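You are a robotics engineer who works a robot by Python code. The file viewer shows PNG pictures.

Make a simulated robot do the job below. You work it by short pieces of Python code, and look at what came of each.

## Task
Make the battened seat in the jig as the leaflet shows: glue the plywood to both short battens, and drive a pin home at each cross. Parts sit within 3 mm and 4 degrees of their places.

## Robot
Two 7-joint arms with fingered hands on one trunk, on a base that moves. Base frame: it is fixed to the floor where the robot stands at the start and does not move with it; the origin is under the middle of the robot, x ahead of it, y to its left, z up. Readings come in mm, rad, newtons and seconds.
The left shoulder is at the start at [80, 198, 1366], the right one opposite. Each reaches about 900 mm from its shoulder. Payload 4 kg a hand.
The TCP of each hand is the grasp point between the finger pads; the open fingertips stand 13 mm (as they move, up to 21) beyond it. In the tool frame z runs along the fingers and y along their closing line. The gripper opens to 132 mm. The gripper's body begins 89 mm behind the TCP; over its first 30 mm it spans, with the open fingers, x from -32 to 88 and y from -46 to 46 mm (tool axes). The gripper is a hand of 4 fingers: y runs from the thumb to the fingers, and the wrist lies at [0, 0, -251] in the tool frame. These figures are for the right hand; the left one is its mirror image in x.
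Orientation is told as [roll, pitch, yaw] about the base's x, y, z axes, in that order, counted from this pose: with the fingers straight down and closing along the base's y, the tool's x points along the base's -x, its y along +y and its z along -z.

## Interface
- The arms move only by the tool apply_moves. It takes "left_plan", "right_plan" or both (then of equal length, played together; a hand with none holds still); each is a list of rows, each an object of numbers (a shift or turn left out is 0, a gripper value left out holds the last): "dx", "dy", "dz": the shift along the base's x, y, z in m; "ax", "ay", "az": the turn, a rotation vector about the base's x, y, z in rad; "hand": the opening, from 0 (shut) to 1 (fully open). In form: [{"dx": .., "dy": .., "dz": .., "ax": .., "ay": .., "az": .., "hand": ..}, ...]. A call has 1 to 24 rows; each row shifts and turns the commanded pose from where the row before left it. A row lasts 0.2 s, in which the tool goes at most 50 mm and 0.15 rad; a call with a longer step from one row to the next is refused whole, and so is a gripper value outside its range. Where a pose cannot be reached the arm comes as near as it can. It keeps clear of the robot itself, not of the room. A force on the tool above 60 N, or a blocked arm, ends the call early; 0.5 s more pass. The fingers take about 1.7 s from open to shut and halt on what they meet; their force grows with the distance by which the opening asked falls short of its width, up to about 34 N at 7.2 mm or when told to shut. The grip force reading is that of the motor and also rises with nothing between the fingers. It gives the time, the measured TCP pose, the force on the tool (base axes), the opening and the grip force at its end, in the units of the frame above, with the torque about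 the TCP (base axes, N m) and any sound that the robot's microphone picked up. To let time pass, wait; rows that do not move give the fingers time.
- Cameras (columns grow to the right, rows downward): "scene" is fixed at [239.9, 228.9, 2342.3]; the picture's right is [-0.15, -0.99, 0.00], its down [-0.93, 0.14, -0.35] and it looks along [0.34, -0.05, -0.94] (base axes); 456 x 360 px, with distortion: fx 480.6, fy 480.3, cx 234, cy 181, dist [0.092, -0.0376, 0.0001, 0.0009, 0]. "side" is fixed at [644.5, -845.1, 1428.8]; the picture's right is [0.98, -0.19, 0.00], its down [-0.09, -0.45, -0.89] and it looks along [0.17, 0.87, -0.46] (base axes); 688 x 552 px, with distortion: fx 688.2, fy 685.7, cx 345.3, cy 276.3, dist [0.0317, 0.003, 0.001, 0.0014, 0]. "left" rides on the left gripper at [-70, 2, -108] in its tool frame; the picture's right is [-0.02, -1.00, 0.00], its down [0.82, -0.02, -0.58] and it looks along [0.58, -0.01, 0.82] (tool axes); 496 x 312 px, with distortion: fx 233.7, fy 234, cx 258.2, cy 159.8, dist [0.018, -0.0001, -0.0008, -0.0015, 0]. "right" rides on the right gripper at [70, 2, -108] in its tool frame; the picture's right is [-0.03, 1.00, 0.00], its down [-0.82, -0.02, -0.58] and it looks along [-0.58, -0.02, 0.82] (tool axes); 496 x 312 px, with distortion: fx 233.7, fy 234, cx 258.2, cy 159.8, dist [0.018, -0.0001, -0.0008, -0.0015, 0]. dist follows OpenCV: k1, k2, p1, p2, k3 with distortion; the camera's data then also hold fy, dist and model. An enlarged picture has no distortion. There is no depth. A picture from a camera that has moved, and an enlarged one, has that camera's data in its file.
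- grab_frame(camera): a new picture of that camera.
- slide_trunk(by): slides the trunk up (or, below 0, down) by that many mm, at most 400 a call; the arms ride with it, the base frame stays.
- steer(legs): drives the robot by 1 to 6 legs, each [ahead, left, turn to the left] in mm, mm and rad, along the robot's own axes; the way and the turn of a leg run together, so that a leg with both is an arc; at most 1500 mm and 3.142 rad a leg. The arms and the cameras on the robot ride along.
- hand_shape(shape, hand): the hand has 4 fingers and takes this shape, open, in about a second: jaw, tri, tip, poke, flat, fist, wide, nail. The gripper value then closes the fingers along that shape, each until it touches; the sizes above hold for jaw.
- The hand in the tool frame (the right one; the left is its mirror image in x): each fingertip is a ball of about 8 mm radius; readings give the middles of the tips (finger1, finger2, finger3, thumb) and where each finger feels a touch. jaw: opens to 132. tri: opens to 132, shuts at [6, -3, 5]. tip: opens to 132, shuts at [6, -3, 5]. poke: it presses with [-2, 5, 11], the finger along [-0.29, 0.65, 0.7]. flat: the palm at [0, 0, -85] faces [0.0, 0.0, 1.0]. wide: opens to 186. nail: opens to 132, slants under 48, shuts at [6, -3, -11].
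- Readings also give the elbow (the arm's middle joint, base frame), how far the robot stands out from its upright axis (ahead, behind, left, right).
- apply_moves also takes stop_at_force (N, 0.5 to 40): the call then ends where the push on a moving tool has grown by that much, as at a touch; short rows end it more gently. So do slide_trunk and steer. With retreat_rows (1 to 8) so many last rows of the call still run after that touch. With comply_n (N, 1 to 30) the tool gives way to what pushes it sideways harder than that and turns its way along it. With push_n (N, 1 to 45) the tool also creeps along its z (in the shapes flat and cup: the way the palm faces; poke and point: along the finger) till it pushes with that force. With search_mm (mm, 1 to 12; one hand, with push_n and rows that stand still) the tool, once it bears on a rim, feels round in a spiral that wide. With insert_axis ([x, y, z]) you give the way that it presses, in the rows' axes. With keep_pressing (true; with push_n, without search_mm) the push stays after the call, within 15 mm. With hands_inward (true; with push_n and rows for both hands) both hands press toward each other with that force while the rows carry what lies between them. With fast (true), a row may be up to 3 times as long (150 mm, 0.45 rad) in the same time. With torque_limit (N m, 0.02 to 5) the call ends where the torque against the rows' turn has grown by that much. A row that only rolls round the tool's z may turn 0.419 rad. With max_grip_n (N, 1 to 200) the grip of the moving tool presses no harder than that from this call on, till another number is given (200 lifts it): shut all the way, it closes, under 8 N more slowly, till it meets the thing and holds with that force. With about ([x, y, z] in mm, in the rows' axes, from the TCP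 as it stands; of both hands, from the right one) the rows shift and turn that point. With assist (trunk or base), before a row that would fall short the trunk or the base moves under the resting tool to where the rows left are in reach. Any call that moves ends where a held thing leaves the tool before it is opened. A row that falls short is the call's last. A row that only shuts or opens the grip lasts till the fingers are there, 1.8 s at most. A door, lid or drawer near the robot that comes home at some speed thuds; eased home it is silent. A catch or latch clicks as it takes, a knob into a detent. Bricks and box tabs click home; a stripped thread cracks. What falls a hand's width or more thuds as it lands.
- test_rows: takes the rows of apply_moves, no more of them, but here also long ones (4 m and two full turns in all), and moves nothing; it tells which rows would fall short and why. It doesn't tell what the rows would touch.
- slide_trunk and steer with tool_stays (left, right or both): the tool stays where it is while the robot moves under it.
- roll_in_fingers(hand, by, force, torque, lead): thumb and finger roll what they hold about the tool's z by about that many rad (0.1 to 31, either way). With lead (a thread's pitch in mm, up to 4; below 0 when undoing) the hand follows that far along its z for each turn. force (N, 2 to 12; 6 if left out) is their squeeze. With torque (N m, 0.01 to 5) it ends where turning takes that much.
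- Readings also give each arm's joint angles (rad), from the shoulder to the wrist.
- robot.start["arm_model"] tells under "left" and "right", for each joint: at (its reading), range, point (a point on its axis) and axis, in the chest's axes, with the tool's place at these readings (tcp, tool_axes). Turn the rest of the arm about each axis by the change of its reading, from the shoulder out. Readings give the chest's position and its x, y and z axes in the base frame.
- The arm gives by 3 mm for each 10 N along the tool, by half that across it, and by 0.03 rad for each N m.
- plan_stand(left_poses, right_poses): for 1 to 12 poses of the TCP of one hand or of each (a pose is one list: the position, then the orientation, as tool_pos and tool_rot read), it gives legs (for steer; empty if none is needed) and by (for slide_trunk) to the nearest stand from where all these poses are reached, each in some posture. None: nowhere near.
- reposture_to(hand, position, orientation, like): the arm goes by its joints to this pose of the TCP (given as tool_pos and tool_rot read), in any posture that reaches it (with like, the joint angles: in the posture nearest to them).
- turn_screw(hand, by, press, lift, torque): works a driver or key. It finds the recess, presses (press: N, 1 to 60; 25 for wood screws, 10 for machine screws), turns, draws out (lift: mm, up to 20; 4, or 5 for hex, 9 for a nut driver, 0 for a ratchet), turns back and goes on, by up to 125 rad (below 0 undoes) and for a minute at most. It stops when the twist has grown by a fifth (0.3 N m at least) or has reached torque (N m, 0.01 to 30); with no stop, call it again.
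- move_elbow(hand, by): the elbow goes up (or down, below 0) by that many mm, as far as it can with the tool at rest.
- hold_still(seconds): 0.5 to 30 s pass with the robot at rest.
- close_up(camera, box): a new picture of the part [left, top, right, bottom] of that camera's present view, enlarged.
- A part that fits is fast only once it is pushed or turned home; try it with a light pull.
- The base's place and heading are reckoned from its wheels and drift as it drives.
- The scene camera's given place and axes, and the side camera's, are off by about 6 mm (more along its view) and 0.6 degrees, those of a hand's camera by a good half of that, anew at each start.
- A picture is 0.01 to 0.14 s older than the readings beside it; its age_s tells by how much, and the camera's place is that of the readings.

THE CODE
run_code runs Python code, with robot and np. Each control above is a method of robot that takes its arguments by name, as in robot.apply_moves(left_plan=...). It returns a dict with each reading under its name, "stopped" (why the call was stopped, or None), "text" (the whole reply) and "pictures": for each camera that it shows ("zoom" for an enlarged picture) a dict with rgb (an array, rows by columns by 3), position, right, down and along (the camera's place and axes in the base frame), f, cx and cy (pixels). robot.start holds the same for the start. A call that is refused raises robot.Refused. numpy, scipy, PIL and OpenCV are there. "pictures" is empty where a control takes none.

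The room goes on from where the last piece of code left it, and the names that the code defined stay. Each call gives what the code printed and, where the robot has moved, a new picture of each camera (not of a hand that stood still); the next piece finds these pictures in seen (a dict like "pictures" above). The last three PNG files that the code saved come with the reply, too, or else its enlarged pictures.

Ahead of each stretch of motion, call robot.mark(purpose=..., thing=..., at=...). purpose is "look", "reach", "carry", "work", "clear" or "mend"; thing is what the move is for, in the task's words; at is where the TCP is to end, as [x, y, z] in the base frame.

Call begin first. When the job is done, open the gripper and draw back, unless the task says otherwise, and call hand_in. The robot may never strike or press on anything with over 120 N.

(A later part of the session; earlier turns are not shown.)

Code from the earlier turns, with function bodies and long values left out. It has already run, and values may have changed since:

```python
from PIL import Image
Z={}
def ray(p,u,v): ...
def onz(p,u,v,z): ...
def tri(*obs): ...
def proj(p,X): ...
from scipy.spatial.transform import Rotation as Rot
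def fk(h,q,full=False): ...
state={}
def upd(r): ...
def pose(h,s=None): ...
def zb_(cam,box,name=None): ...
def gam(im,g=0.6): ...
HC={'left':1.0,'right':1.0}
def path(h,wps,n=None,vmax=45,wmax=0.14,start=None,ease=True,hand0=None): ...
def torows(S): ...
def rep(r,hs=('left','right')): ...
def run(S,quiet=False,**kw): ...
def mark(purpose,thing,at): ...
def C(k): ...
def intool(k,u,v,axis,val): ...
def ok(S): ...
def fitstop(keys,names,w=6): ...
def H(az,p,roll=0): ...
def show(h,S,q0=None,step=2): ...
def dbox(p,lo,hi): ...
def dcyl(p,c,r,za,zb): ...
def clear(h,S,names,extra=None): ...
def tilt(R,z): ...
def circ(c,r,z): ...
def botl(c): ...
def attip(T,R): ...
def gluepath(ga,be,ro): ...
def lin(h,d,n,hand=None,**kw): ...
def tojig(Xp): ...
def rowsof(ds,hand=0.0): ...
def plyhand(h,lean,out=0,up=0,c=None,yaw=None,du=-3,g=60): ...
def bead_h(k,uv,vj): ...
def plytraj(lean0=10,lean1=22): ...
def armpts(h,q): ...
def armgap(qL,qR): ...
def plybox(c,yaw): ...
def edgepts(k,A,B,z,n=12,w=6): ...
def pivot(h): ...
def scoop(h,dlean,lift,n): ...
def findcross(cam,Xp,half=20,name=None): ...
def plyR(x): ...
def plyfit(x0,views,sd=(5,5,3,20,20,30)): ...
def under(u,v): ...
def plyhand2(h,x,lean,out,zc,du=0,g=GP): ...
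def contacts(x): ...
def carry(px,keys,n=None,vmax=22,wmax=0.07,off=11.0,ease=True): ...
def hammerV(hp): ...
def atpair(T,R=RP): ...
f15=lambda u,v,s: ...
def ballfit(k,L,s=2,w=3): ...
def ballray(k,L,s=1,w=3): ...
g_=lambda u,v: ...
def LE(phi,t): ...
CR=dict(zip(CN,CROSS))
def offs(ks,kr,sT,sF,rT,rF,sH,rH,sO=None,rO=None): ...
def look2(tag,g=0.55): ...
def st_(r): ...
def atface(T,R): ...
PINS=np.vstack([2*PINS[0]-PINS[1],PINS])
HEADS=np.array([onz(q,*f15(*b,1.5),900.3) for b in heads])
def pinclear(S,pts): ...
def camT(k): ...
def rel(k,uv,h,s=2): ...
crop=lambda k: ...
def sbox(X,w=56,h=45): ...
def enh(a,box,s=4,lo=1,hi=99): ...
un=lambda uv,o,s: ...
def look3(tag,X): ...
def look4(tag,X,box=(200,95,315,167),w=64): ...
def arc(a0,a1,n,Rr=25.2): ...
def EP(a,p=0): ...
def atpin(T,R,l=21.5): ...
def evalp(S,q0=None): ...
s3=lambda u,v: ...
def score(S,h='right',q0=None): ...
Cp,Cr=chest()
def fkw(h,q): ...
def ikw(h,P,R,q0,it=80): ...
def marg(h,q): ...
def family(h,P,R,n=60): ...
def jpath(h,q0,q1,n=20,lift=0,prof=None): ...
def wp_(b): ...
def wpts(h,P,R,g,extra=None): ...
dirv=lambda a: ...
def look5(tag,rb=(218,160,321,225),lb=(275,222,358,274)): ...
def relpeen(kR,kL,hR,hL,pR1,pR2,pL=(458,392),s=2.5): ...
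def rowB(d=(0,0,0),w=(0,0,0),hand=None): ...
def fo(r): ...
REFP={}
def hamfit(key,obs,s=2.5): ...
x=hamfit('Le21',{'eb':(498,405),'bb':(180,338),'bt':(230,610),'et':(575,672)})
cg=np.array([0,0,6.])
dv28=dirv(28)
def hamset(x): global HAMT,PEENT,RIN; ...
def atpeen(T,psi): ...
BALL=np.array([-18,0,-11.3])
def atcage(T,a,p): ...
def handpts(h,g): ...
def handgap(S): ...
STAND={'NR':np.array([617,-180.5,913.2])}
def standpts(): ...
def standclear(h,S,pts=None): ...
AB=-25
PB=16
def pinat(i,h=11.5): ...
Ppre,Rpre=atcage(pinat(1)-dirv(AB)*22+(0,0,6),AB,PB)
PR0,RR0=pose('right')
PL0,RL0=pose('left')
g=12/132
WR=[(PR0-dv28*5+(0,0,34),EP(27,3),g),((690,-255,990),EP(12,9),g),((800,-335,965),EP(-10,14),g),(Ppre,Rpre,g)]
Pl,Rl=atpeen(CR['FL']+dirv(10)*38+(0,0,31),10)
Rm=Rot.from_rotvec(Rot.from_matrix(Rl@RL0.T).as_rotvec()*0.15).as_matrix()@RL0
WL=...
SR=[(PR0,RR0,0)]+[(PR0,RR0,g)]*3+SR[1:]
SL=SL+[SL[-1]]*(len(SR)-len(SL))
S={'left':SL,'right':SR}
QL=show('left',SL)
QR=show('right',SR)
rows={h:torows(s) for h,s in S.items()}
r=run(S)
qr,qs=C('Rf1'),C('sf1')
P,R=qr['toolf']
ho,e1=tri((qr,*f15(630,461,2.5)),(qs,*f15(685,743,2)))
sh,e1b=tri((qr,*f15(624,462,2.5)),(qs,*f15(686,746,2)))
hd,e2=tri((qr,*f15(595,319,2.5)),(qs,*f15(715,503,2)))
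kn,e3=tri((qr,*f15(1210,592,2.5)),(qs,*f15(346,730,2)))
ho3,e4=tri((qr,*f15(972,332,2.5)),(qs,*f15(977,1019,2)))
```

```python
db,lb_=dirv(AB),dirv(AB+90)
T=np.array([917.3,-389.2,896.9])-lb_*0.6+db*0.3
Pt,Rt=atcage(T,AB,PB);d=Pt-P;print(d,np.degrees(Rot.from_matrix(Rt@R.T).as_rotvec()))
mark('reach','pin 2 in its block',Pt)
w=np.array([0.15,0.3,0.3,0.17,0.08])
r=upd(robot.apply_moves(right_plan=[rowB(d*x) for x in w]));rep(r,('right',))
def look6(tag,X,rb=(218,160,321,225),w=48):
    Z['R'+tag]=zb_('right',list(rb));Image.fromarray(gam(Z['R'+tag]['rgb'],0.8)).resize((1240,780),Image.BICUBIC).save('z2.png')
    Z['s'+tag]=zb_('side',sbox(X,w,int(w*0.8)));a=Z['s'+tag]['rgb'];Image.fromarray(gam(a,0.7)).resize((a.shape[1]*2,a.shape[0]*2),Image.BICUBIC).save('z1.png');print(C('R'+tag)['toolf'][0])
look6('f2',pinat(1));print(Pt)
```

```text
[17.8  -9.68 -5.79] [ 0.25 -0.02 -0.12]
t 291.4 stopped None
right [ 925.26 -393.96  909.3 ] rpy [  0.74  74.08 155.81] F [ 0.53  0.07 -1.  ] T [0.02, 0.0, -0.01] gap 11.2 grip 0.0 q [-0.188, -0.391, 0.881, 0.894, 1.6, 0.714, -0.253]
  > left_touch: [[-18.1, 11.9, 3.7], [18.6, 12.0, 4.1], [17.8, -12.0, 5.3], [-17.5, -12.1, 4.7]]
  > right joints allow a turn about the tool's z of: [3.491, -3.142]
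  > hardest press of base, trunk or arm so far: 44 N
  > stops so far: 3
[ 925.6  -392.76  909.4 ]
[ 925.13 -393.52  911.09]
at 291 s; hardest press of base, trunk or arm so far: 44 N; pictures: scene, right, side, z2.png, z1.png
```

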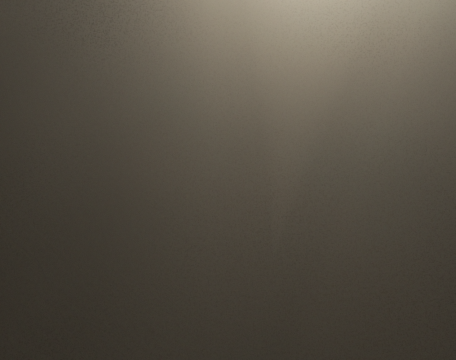

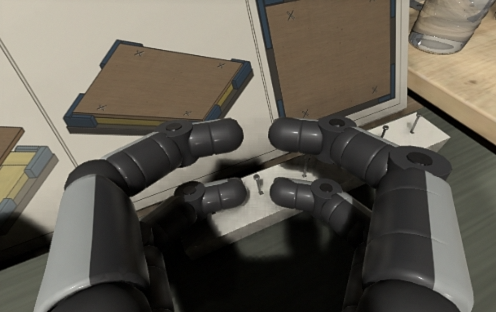

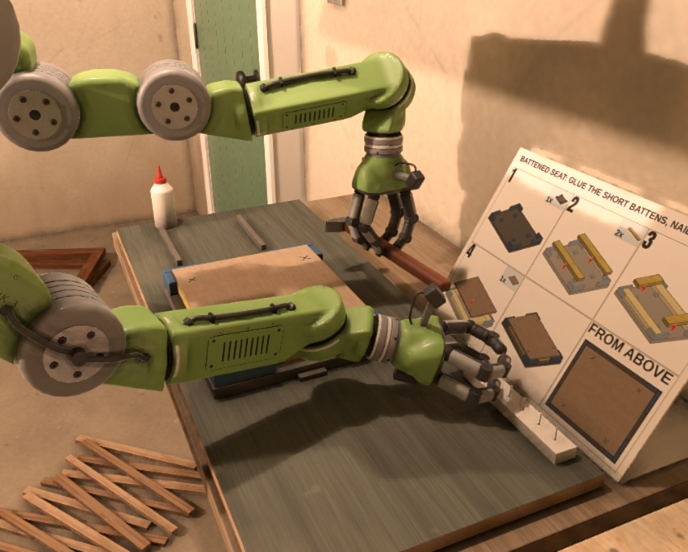

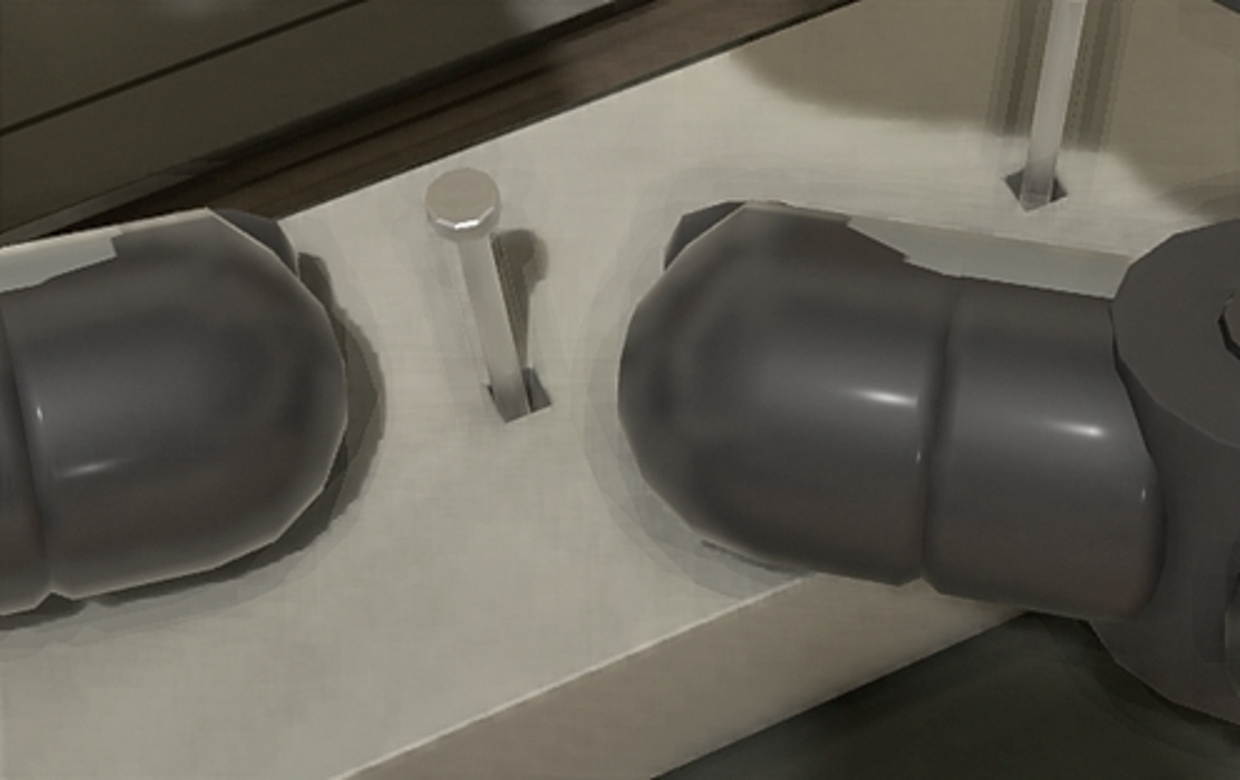

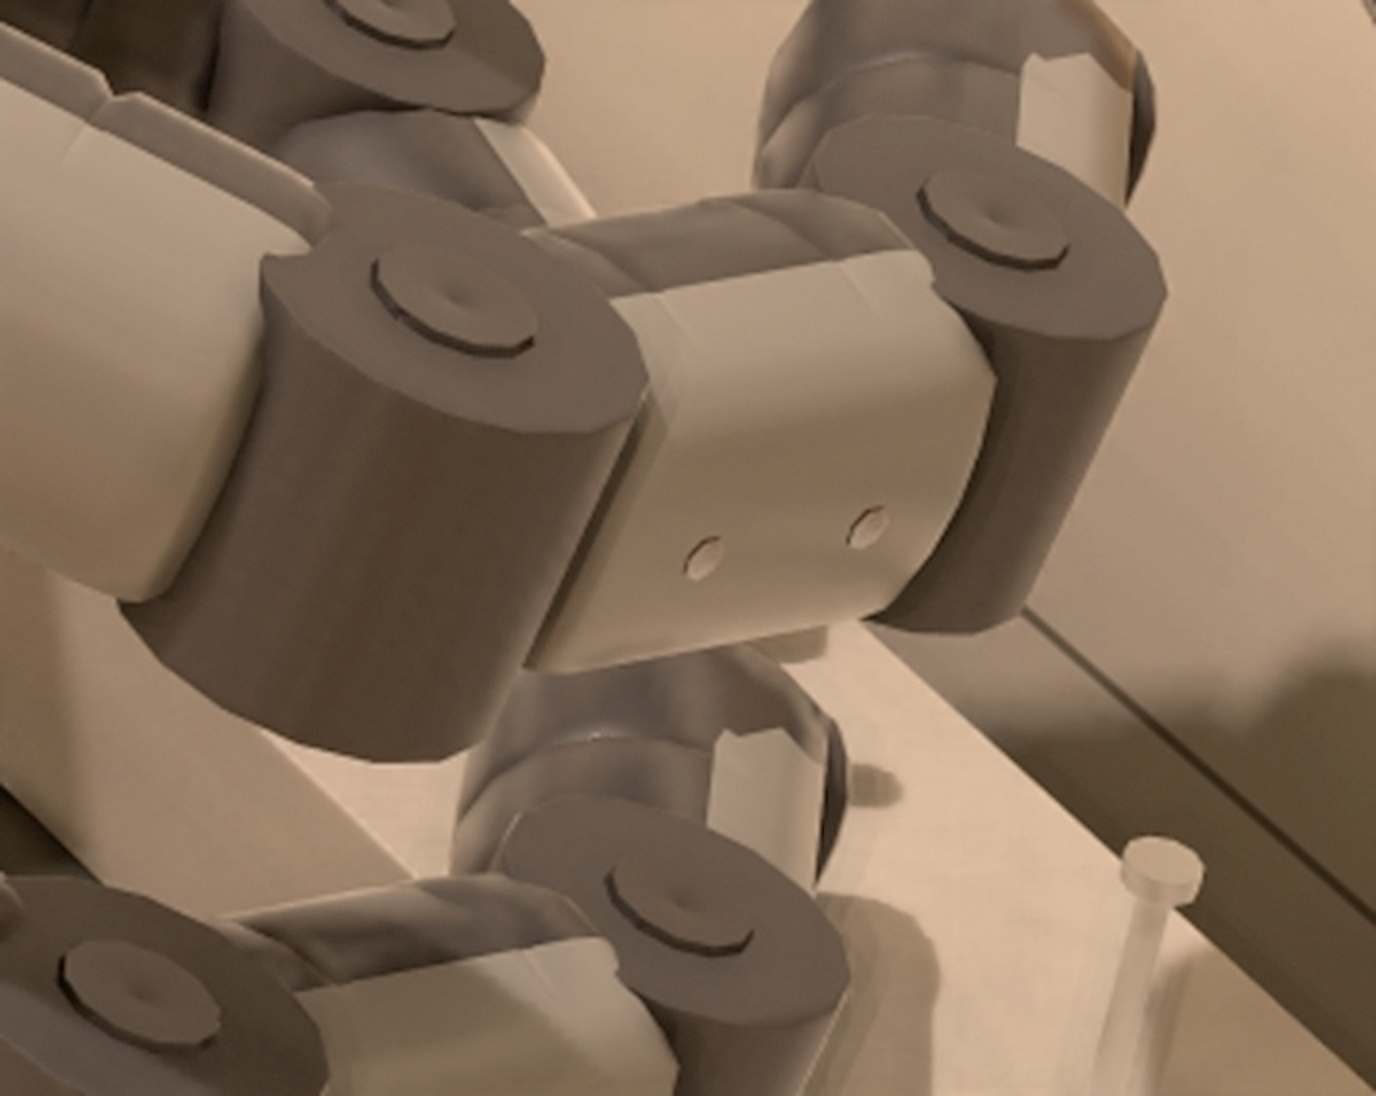

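```python
def blockfit(k,h2,h3,head,s=2.5,a=None):
    q=C(k);P,R=q['toolf'];z=885.0
    A,B=onz(q,*f15(*h2,s),z),onz(q,*f15(*h3,s),z);sc=30.0/np.linalg.norm(A-B);z=q['position'][2]+(z-q['position'][2])*sc
    A=onz(q,*f15(*h2,s),z);Hd=onz(q,*f15(*head,s),z+16.1);bc=P+R@BALL
    d_,l_=dirv(a),dirv(a+90);hc=bc[2]-z;ax=A+(Hd-A)*hc/16.1
    print('block z %.2f hc %.2f | hole along %.2f left %.2f | head along %.2f left %.2f | axis at cage along %.2f left %.2f'%(z,hc,(A-bc)@d_,(A-bc)@l_,(Hd-bc)@d_,(Hd-bc)@l_,(ax-bc)@d_,(ax-bc)@l_))
blockfit('Rf2',(519,393),(1036,187),(462,197),a=AB)
blockfit('Rf1',(630,461),(972,332),(595,319),a=AB)
qs2=C('sf2');print('pin in side picture',(proj(qs2,np.array([ho,hd]))+0.5)*2-0.5)
kn2,e=tri((C('Rf2'),*f15(1290,318,2.5)),(qs2,*f15(682,897,2)))
o,d_=ray(qs2,*f15(682,897,2));pred=kn+(C('Rf2')['toolf'][0]-C('Rf1')['toolf'][0]);print('knuckle miss',(o+d_*((pred-o)@d_)/(d_@d_))-pred)
```

```text
block z 885.15 hc 10.03 | hole along 6.64 left -1.74 | head along 7.39 left 0.70 | axis at cage along 7.11 left -0.22
block z 886.74 hc 15.93 | hole along 26.27 left -2.06 | head along 26.93 left 0.25 | axis at cage along 26.93 left 0.22
pin in side picture [[697.05 786.03]
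 [736.7  462.59]]
knuckle miss [-0.28  0.69  0.49]
at 291 s; hardest press of base, trunk or arm so far: 44 N; pictures: none, as the robot has not moved
```

```python
rows=[rowB((0,0,1.1)+db*0.2),rowB((0,0,0.8)+db*0.1),rowB(),rowB(hand=0.0)]
r=upd(robot.apply_moves(right_plan=rows,max_grip_n=5));HC['right']=0.0;st_(r);fo(r)
look6('f3',pinat(1))
```

```text
293.2 gap 0.2 grip 4.3 [[17.6, 7.0, -10.7], [-17.7, 7.3, -10.2], [-18.1, -6.7, -10.6], [17.7, -6.6, -11.0]] [None, [-22.4, 1.0, -4.2], [-21.5, 0.3, -4.0], None]
left Fmean [ 0.08  0.2  -2.46] F [-0.2  0.1 -2.2] T.dv -0.17 T.lv 0.02
right Fmean [-0.1  -0.13  0.16] F [ 0.3  0.4 -0.8] T.dv -0.01 T.lv -0.02
293.2 None []
[ 925.6  -392.01  910.73]
at 293 s; hardest press of base, trunk or arm so far: 44 N; pictures: scene, right, side, z2.png, z1.png
```

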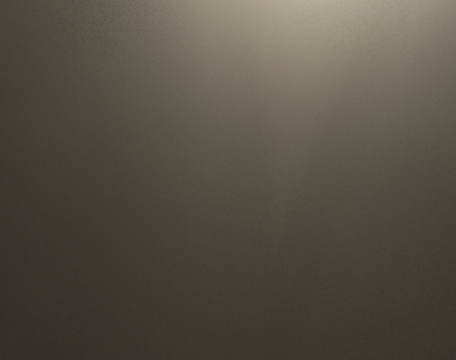

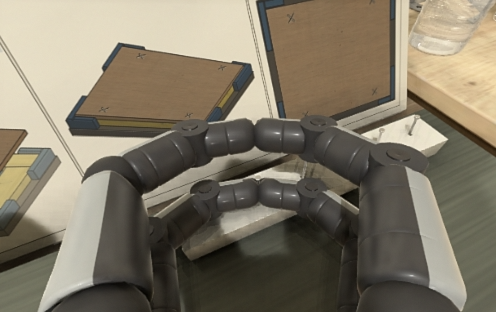

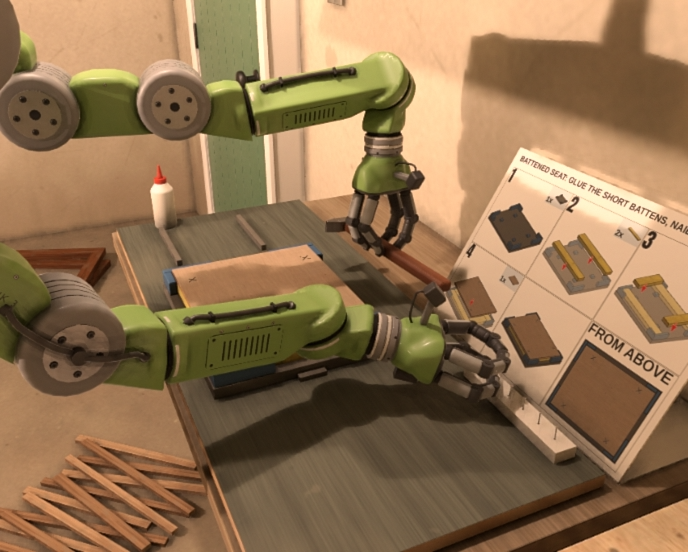

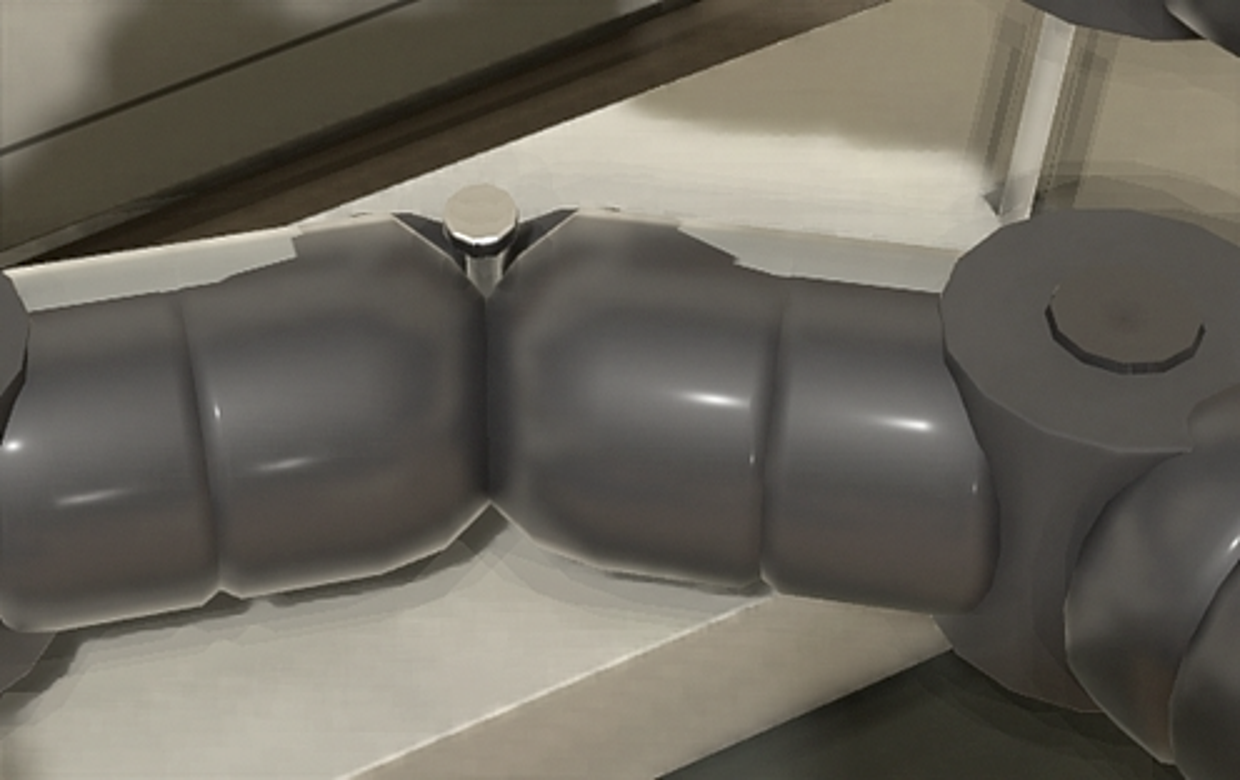

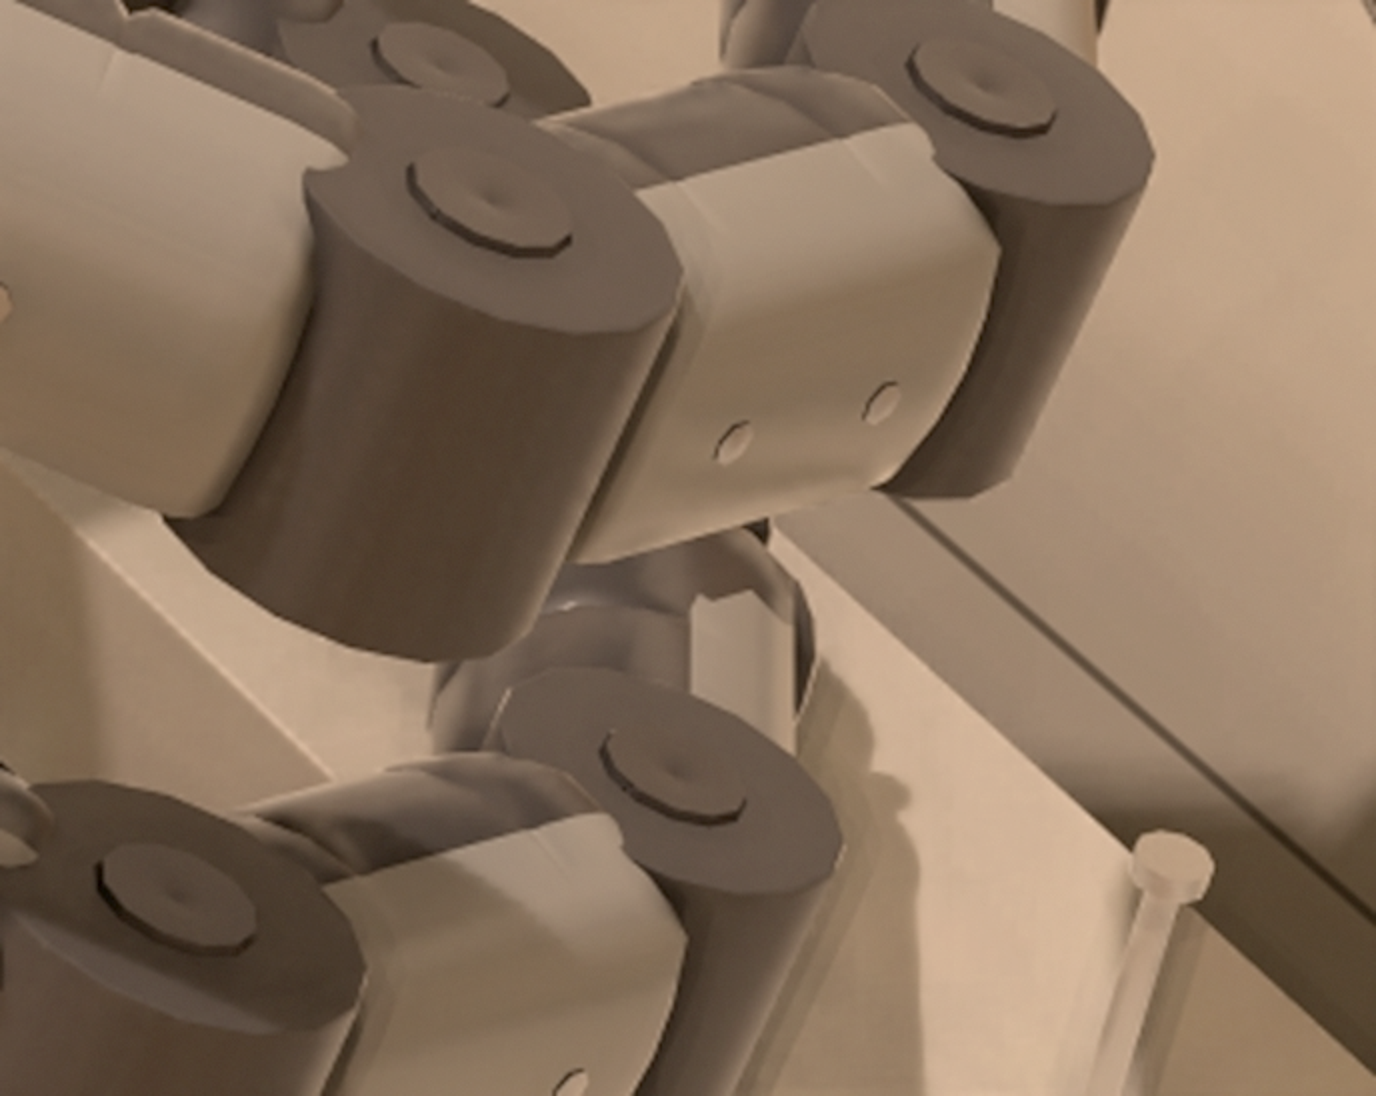

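```python
mark('carry','pin 2 out of its block',pose('right')[0]+(0,0,17))
r=upd(robot.apply_moves(right_plan=[rowB((0,0,z)) for z in (1.5,3,4,4,3,1.5)]));st_(r);fo(r)
look6('f4',pinat(1)+(0,0,10),w=56)
```

```text
294.7 gap 0.2 grip 5.3 [[17.6, 7.0, -10.7], [-17.7, 7.3, -10.2], [-18.1, -6.7, -10.6], [17.7, -6.6, -11.0]] [None, [-21.9, 0.3, -3.7], [-22.2, -0.8, -4.0], None]
left Fmean None F [-0.3 -0.  -2.9] T.dv -0.19 T.lv 0.05
right Fmean None F [ 0.2 -0.9 -0.1] T.dv -0.02 T.lv 0.01
294.7 None []
[ 926.2  -393.26  927.87]
at 295 s; hardest press of base, trunk or arm so far: 44 N; pictures: scene, right, side, z2.png, z1.png
```

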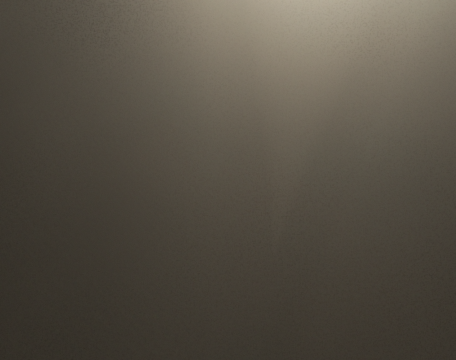

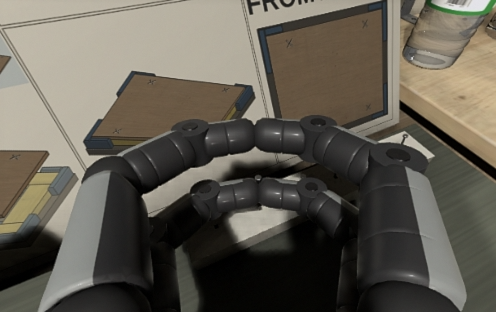

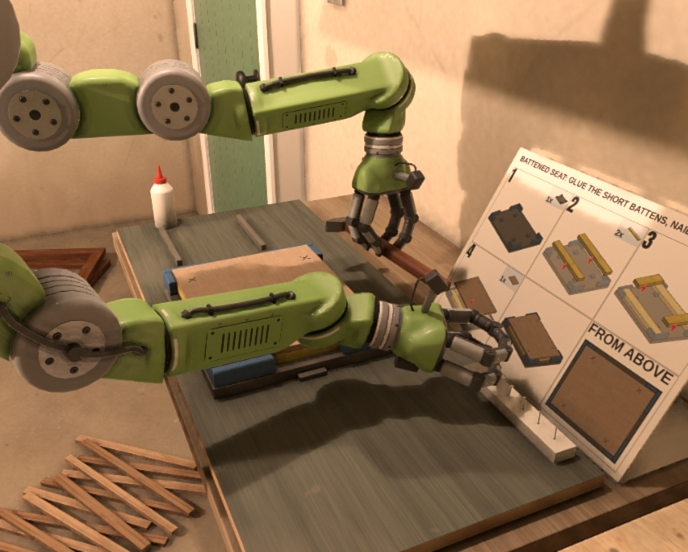

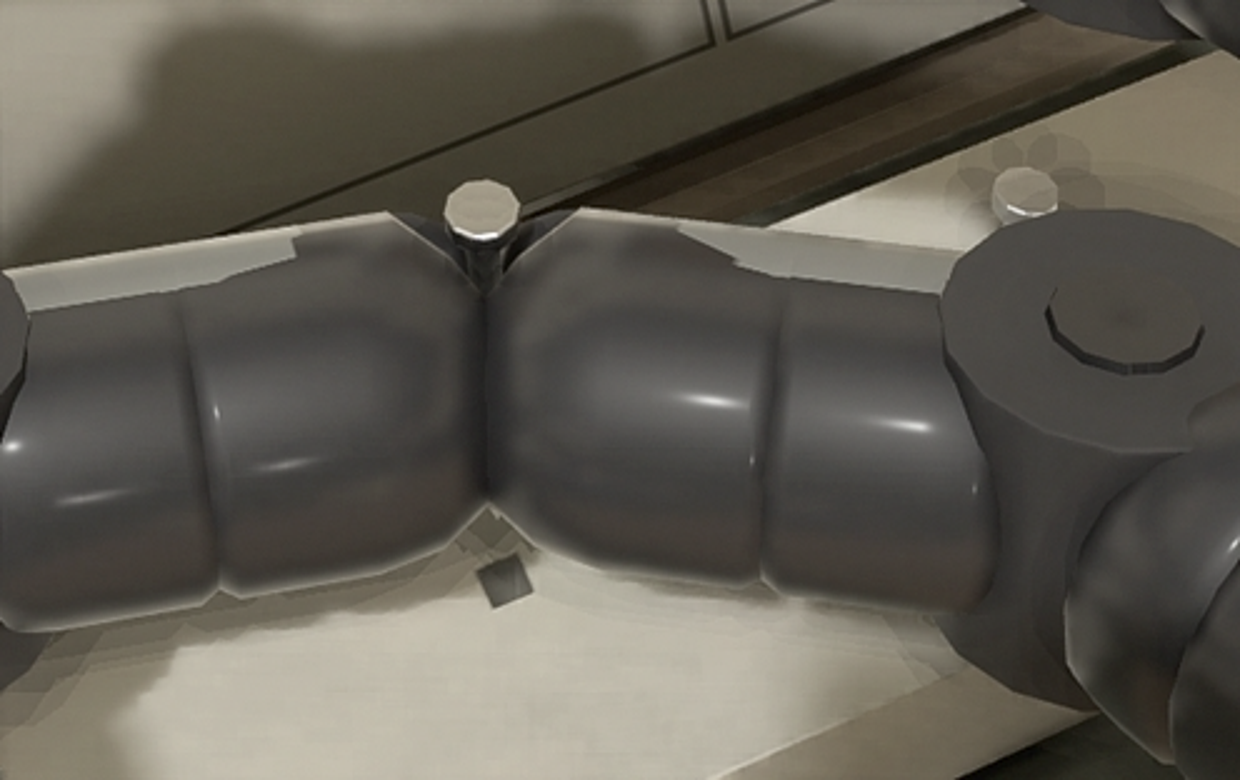

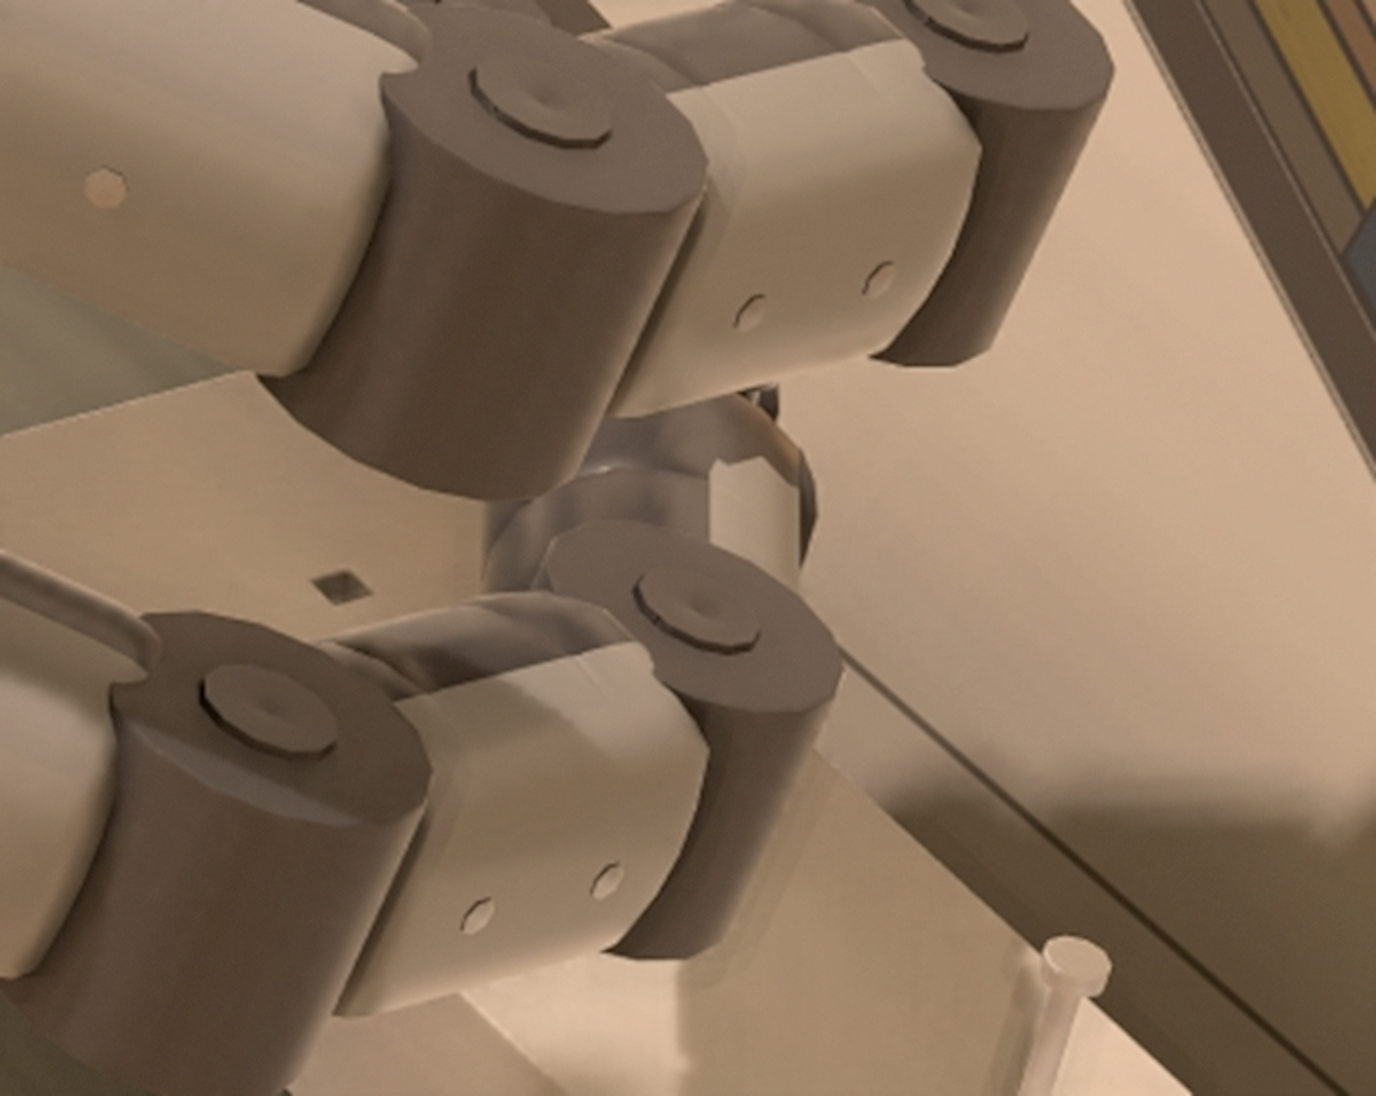

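```python
Z['Lf4']=zb_('left',[268,225,364,285]);Image.fromarray(gam(Z['Lf4']['rgb'],0.7)).resize((1240,780),Image.BICUBIC).save('z3.png')
q=C('Lf4');P,R=q['toolf']
for k_,X in REFP.items(): print(k_,np.round((proj(q,P+R@(cg+x[3:]+RIN@(X-cg)))+0.5)*2.5-0.5))
```

```text
eb [499. 277.]
bb [179. 211.]
bt [229. 481.]
et [577. 544.]
bf [210. 686.]
at 295 s; hardest press of base, trunk or arm so far: 44 N; pictures: z3.png
```

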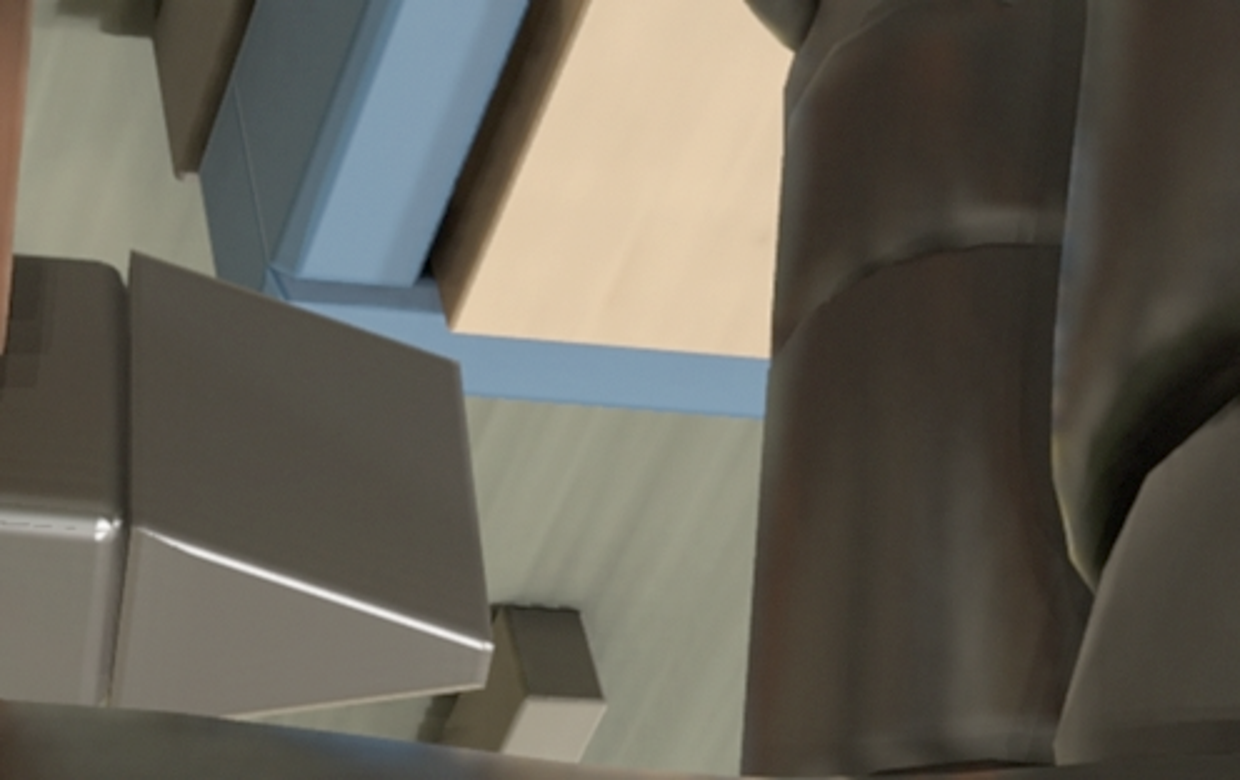

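```python
x=hamfit('Lf4',{'eb':(459,364),'bb':(132,251),'bt':(137,528),'et':(492,647)});hamset(x);print(PEENT,state['left_fingertips'])
aa=10;dv,lv=dirv(aa),dirv(aa+90)
X0=CR['FL'].copy();X0[2]=913.2
Pe,RE=atcage(X0+(0,0,21.5+7),aa,PB)
PR0,RR0=pose('right')
WR=[(PR0+(-12,10,28),EP(-23,PB)),((850,-290,985),EP(-13,PB)),((812,-150,985),EP(0,PB)),((812,-25,972),EP(8,PB)),(Pe,RE)]
Pl,Rl=atpeen(X0+dv*16+(0,0,28.5),aa);print(Pl,pose('left')[0])
SR=path('right',WR);n=len(SR)-1
SL=path('left',[(Pl,Rl)],n=7);SL=[SL[0]]*(n-7)+SL
S={'left':SL,'right':SR}
print(n,handgap(S));print(standclear('right',SR))
print(clear('left',SL,['top','leaflet'],HAMT));print(clear('right',SR,['top','leaflet'],np.array([[-38,0,1,1]])))
QL=show('left',SL);QR=show('right',SR);print([round(armgap(a,b)) for a,b in zip(QL,QR)],ok(S))
```

```text
in-grip rot deg [2.2 6.2 1.5] t [ 0.1 -0.7 -0.5] res 0.78
world tilt vs hanging ref (about dv, lv, z) deg [  3.4   7.1 -20.3]
[108.05 -40.95   3.35] [[-17.8, 15.8, 4.0], [18.0, 17.7, 3.8], [17.5, -15.5, 5.1], [-17.4, -16.0, 3.9]]
[888.63 -79.23 957.31] [912.22 -76.94 959.3 ]
13 [73 70 64 69 75 86 77 61 40 28 16 16 16  9]
[ 98 101  97  86  76  68  65  64  69  81  95 111 121 125]
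{'top': array([42, 42, 42, 42, 42, 42, 42, 40, 37, 34, 32, 30, 29, 28]), 'leaflet': array([46, 46, 46, 46, 46, 46, 46, 47, 49, 52, 54, 57, 59, 60])}
{'top': array([47, 61, 77, 62, 55, 45, 34, 34, 34, 32, 27, 20, 11,  5]), 'leaflet': array([ 35,  48,  76, 103, 125, 140, 153, 163, 167, 176, 196, 944, 944, 944])}
left end [-0.21, 0.16, 1.08, 0.56, 0.75, -2.08, 1.1] min [-0.21, 0.16, 0.86, 0.34, 0.75, -2.12, 1.06] max [-0.18, 0.49, 1.08, 0.56, 0.81, -2.08, 1.1] err 0.001
   [161, 161, 161, 161, 148, 128, 113]
right end [-1.0, -0.25, 0.96, 0.76, 1.6, 0.96, -0.38] min [-1.0, -0.85, 0.94, 0.76, 1.6, 0.72, -0.5] max [-0.19, -0.25, 1.19, 1.2, 1.78, 1.0, -0.32] err 0.0
   [41, 52, 82, 89, 100, 104, 107]
[206, 203, 197, 182, 165, 146, 129, 109, 86, 62, 42, 29, 29, 31] True
at 295 s; hardest press of base, trunk or arm so far: 44 N; pictures: scene, side
```

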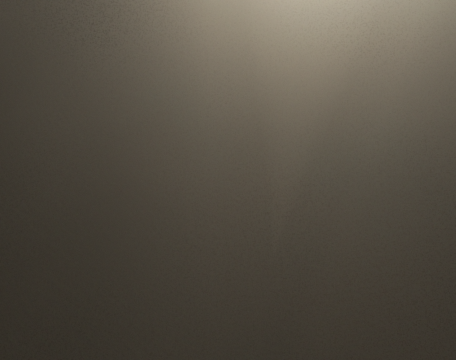

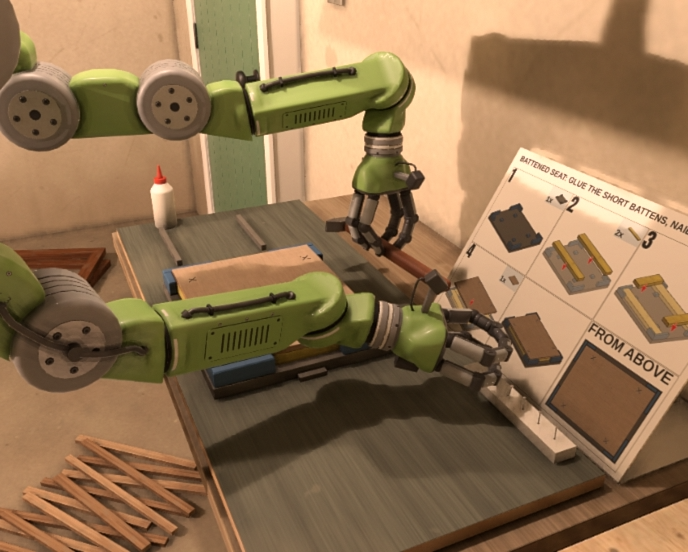

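```python
for h,q_ in(('left',QL[-1]),('right',QR[-1])):
    print(h,np.round(fk(h,q_,True)[2]@Cr.T+Cp).tolist())
a=armpts('left',QL[-1]);b=armpts('right',QR[-1]);D_=np.linalg.norm(a[:,None,:3]-b[None,:,:3],axis=2)-a[:,None,3]-b[None,:,3];i,j=np.unravel_index(D_.argmin(),D_.shape);print(np.round(a[i]),np.round(b[j]))
a=wpts('left',*SL[-3],HAMT);b=wpts('right',*SR[-3]);D_=np.linalg.norm(a[:,None,:3]-b[None,:,:3],axis=2)-a[:,None,3]-b[None,:,3];i,j=np.unravel_index(D_.argmin(),D_.shape);print(np.round(a[i]),np.round(b[j]))
```

```text
left [[371.0, 39.0, 1469.0], [371.0, 39.0, 1369.0], [397.0, 34.0, 1204.0], [564.0, -1.0, 1184.0], [665.0, -22.0, 1171.0], [863.0, -63.0, 1217.0], [870.0, -68.0, 1148.0]]
right [[372.0, -356.0, 1469.0], [372.0, -356.0, 1369.0], [349.0, -391.0, 1206.0], [423.0, -276.0, 1102.0], [473.0, -197.0, 1056.0], [585.0, -24.0, 1035.0], [651.0, -12.0, 1016.0]]
[ 564.   -1. 1173.   65.] [ 585.  -24. 1025.   55.]
[ 838.  -66. 1003.   14.] [805. -47. 993.  10.]
at 295 s; hardest press of base, trunk or arm so far: 44 N; pictures: none, as the robot has not moved
```

```python
WR=[(PR0+(-12,10,28),EP(-23,PB)),((845,-290,985),EP(-13,PB)),((800,-150,982),EP(0,PB)),((805,-20,968),EP(8,PB)),(Pe,RE)]
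SR=path('right',WR);SR=SR+[SR[-1]]*2;n=len(SR)-1
SL=path('left',[(Pl,Rl)],n=6);SL=[SL[0]]*(n-6)+SL
S={'left':SL,'right':SR};print(handgap(S))
mark('carry','pin 2 to the far left cross',Pe)
r=run(S);st_(r)
look5('f5',rb=(205,150,325,225),lb=(268,212,384,285))
```

```text
[73 70 64 70 79 92 84 73 59 53 43 37 27 14 12  9]
t 298.0 stopped None
left [889.04 -79.04 957.  ] rpy [  5.04  -4.76 -80.13] F [ 0.22 -0.36 -3.1 ] T [-0.21, -0.04, -0.03] gap 20.1 grip 33.9 q [-0.208, 0.155, 1.072, 0.56, 0.737, -2.059, 1.086]
right [821.79  18.88 957.3 ] rpy [  -0.63   73.97 -170.66] F [ 0.07  0.7  -0.1 ] T [0.0, -0.03, -0.03] gap 0.2 grip 5.1 q [-0.998, -0.243, 0.929, 0.778, 1.599, 0.962, -0.368]
  > left_touch: [[-18.3, 12.2, 4.5], [17.2, 12.0, 4.0], [18.0, -12.0, 5.2], [-17.3, -12.4, 4.6]]
  > right_touch: [-, [-22.1, 0.8, -3.6], [-21.4, 0.2, -4.0], -]
  > left joints allow a turn about the tool's z of: [4.189, -1.92]
  > right joints allow a turn about the tool's z of: [3.491, -2.967]
  > hardest press of base, trunk or arm so far: 44 N
  > stops so far: 3
298.0 gap 0.2 grip 5.1 [[17.6, 7.0, -10.7], [-17.7, 7.3, -10.2], [-18.1, -6.7, -10.6], [17.7, -6.6, -11.0]] [None, [-22.1, 0.8, -3.6], [-21.4, 0.2, -4.0], None]
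R [821.77  19.31 957.  ] L [888.38 -79.21 956.7 ]
at 298 s; hardest press of base, trunk or arm so far: 44 N; pictures: scene, right, left, side, z2.png, z3.png
```

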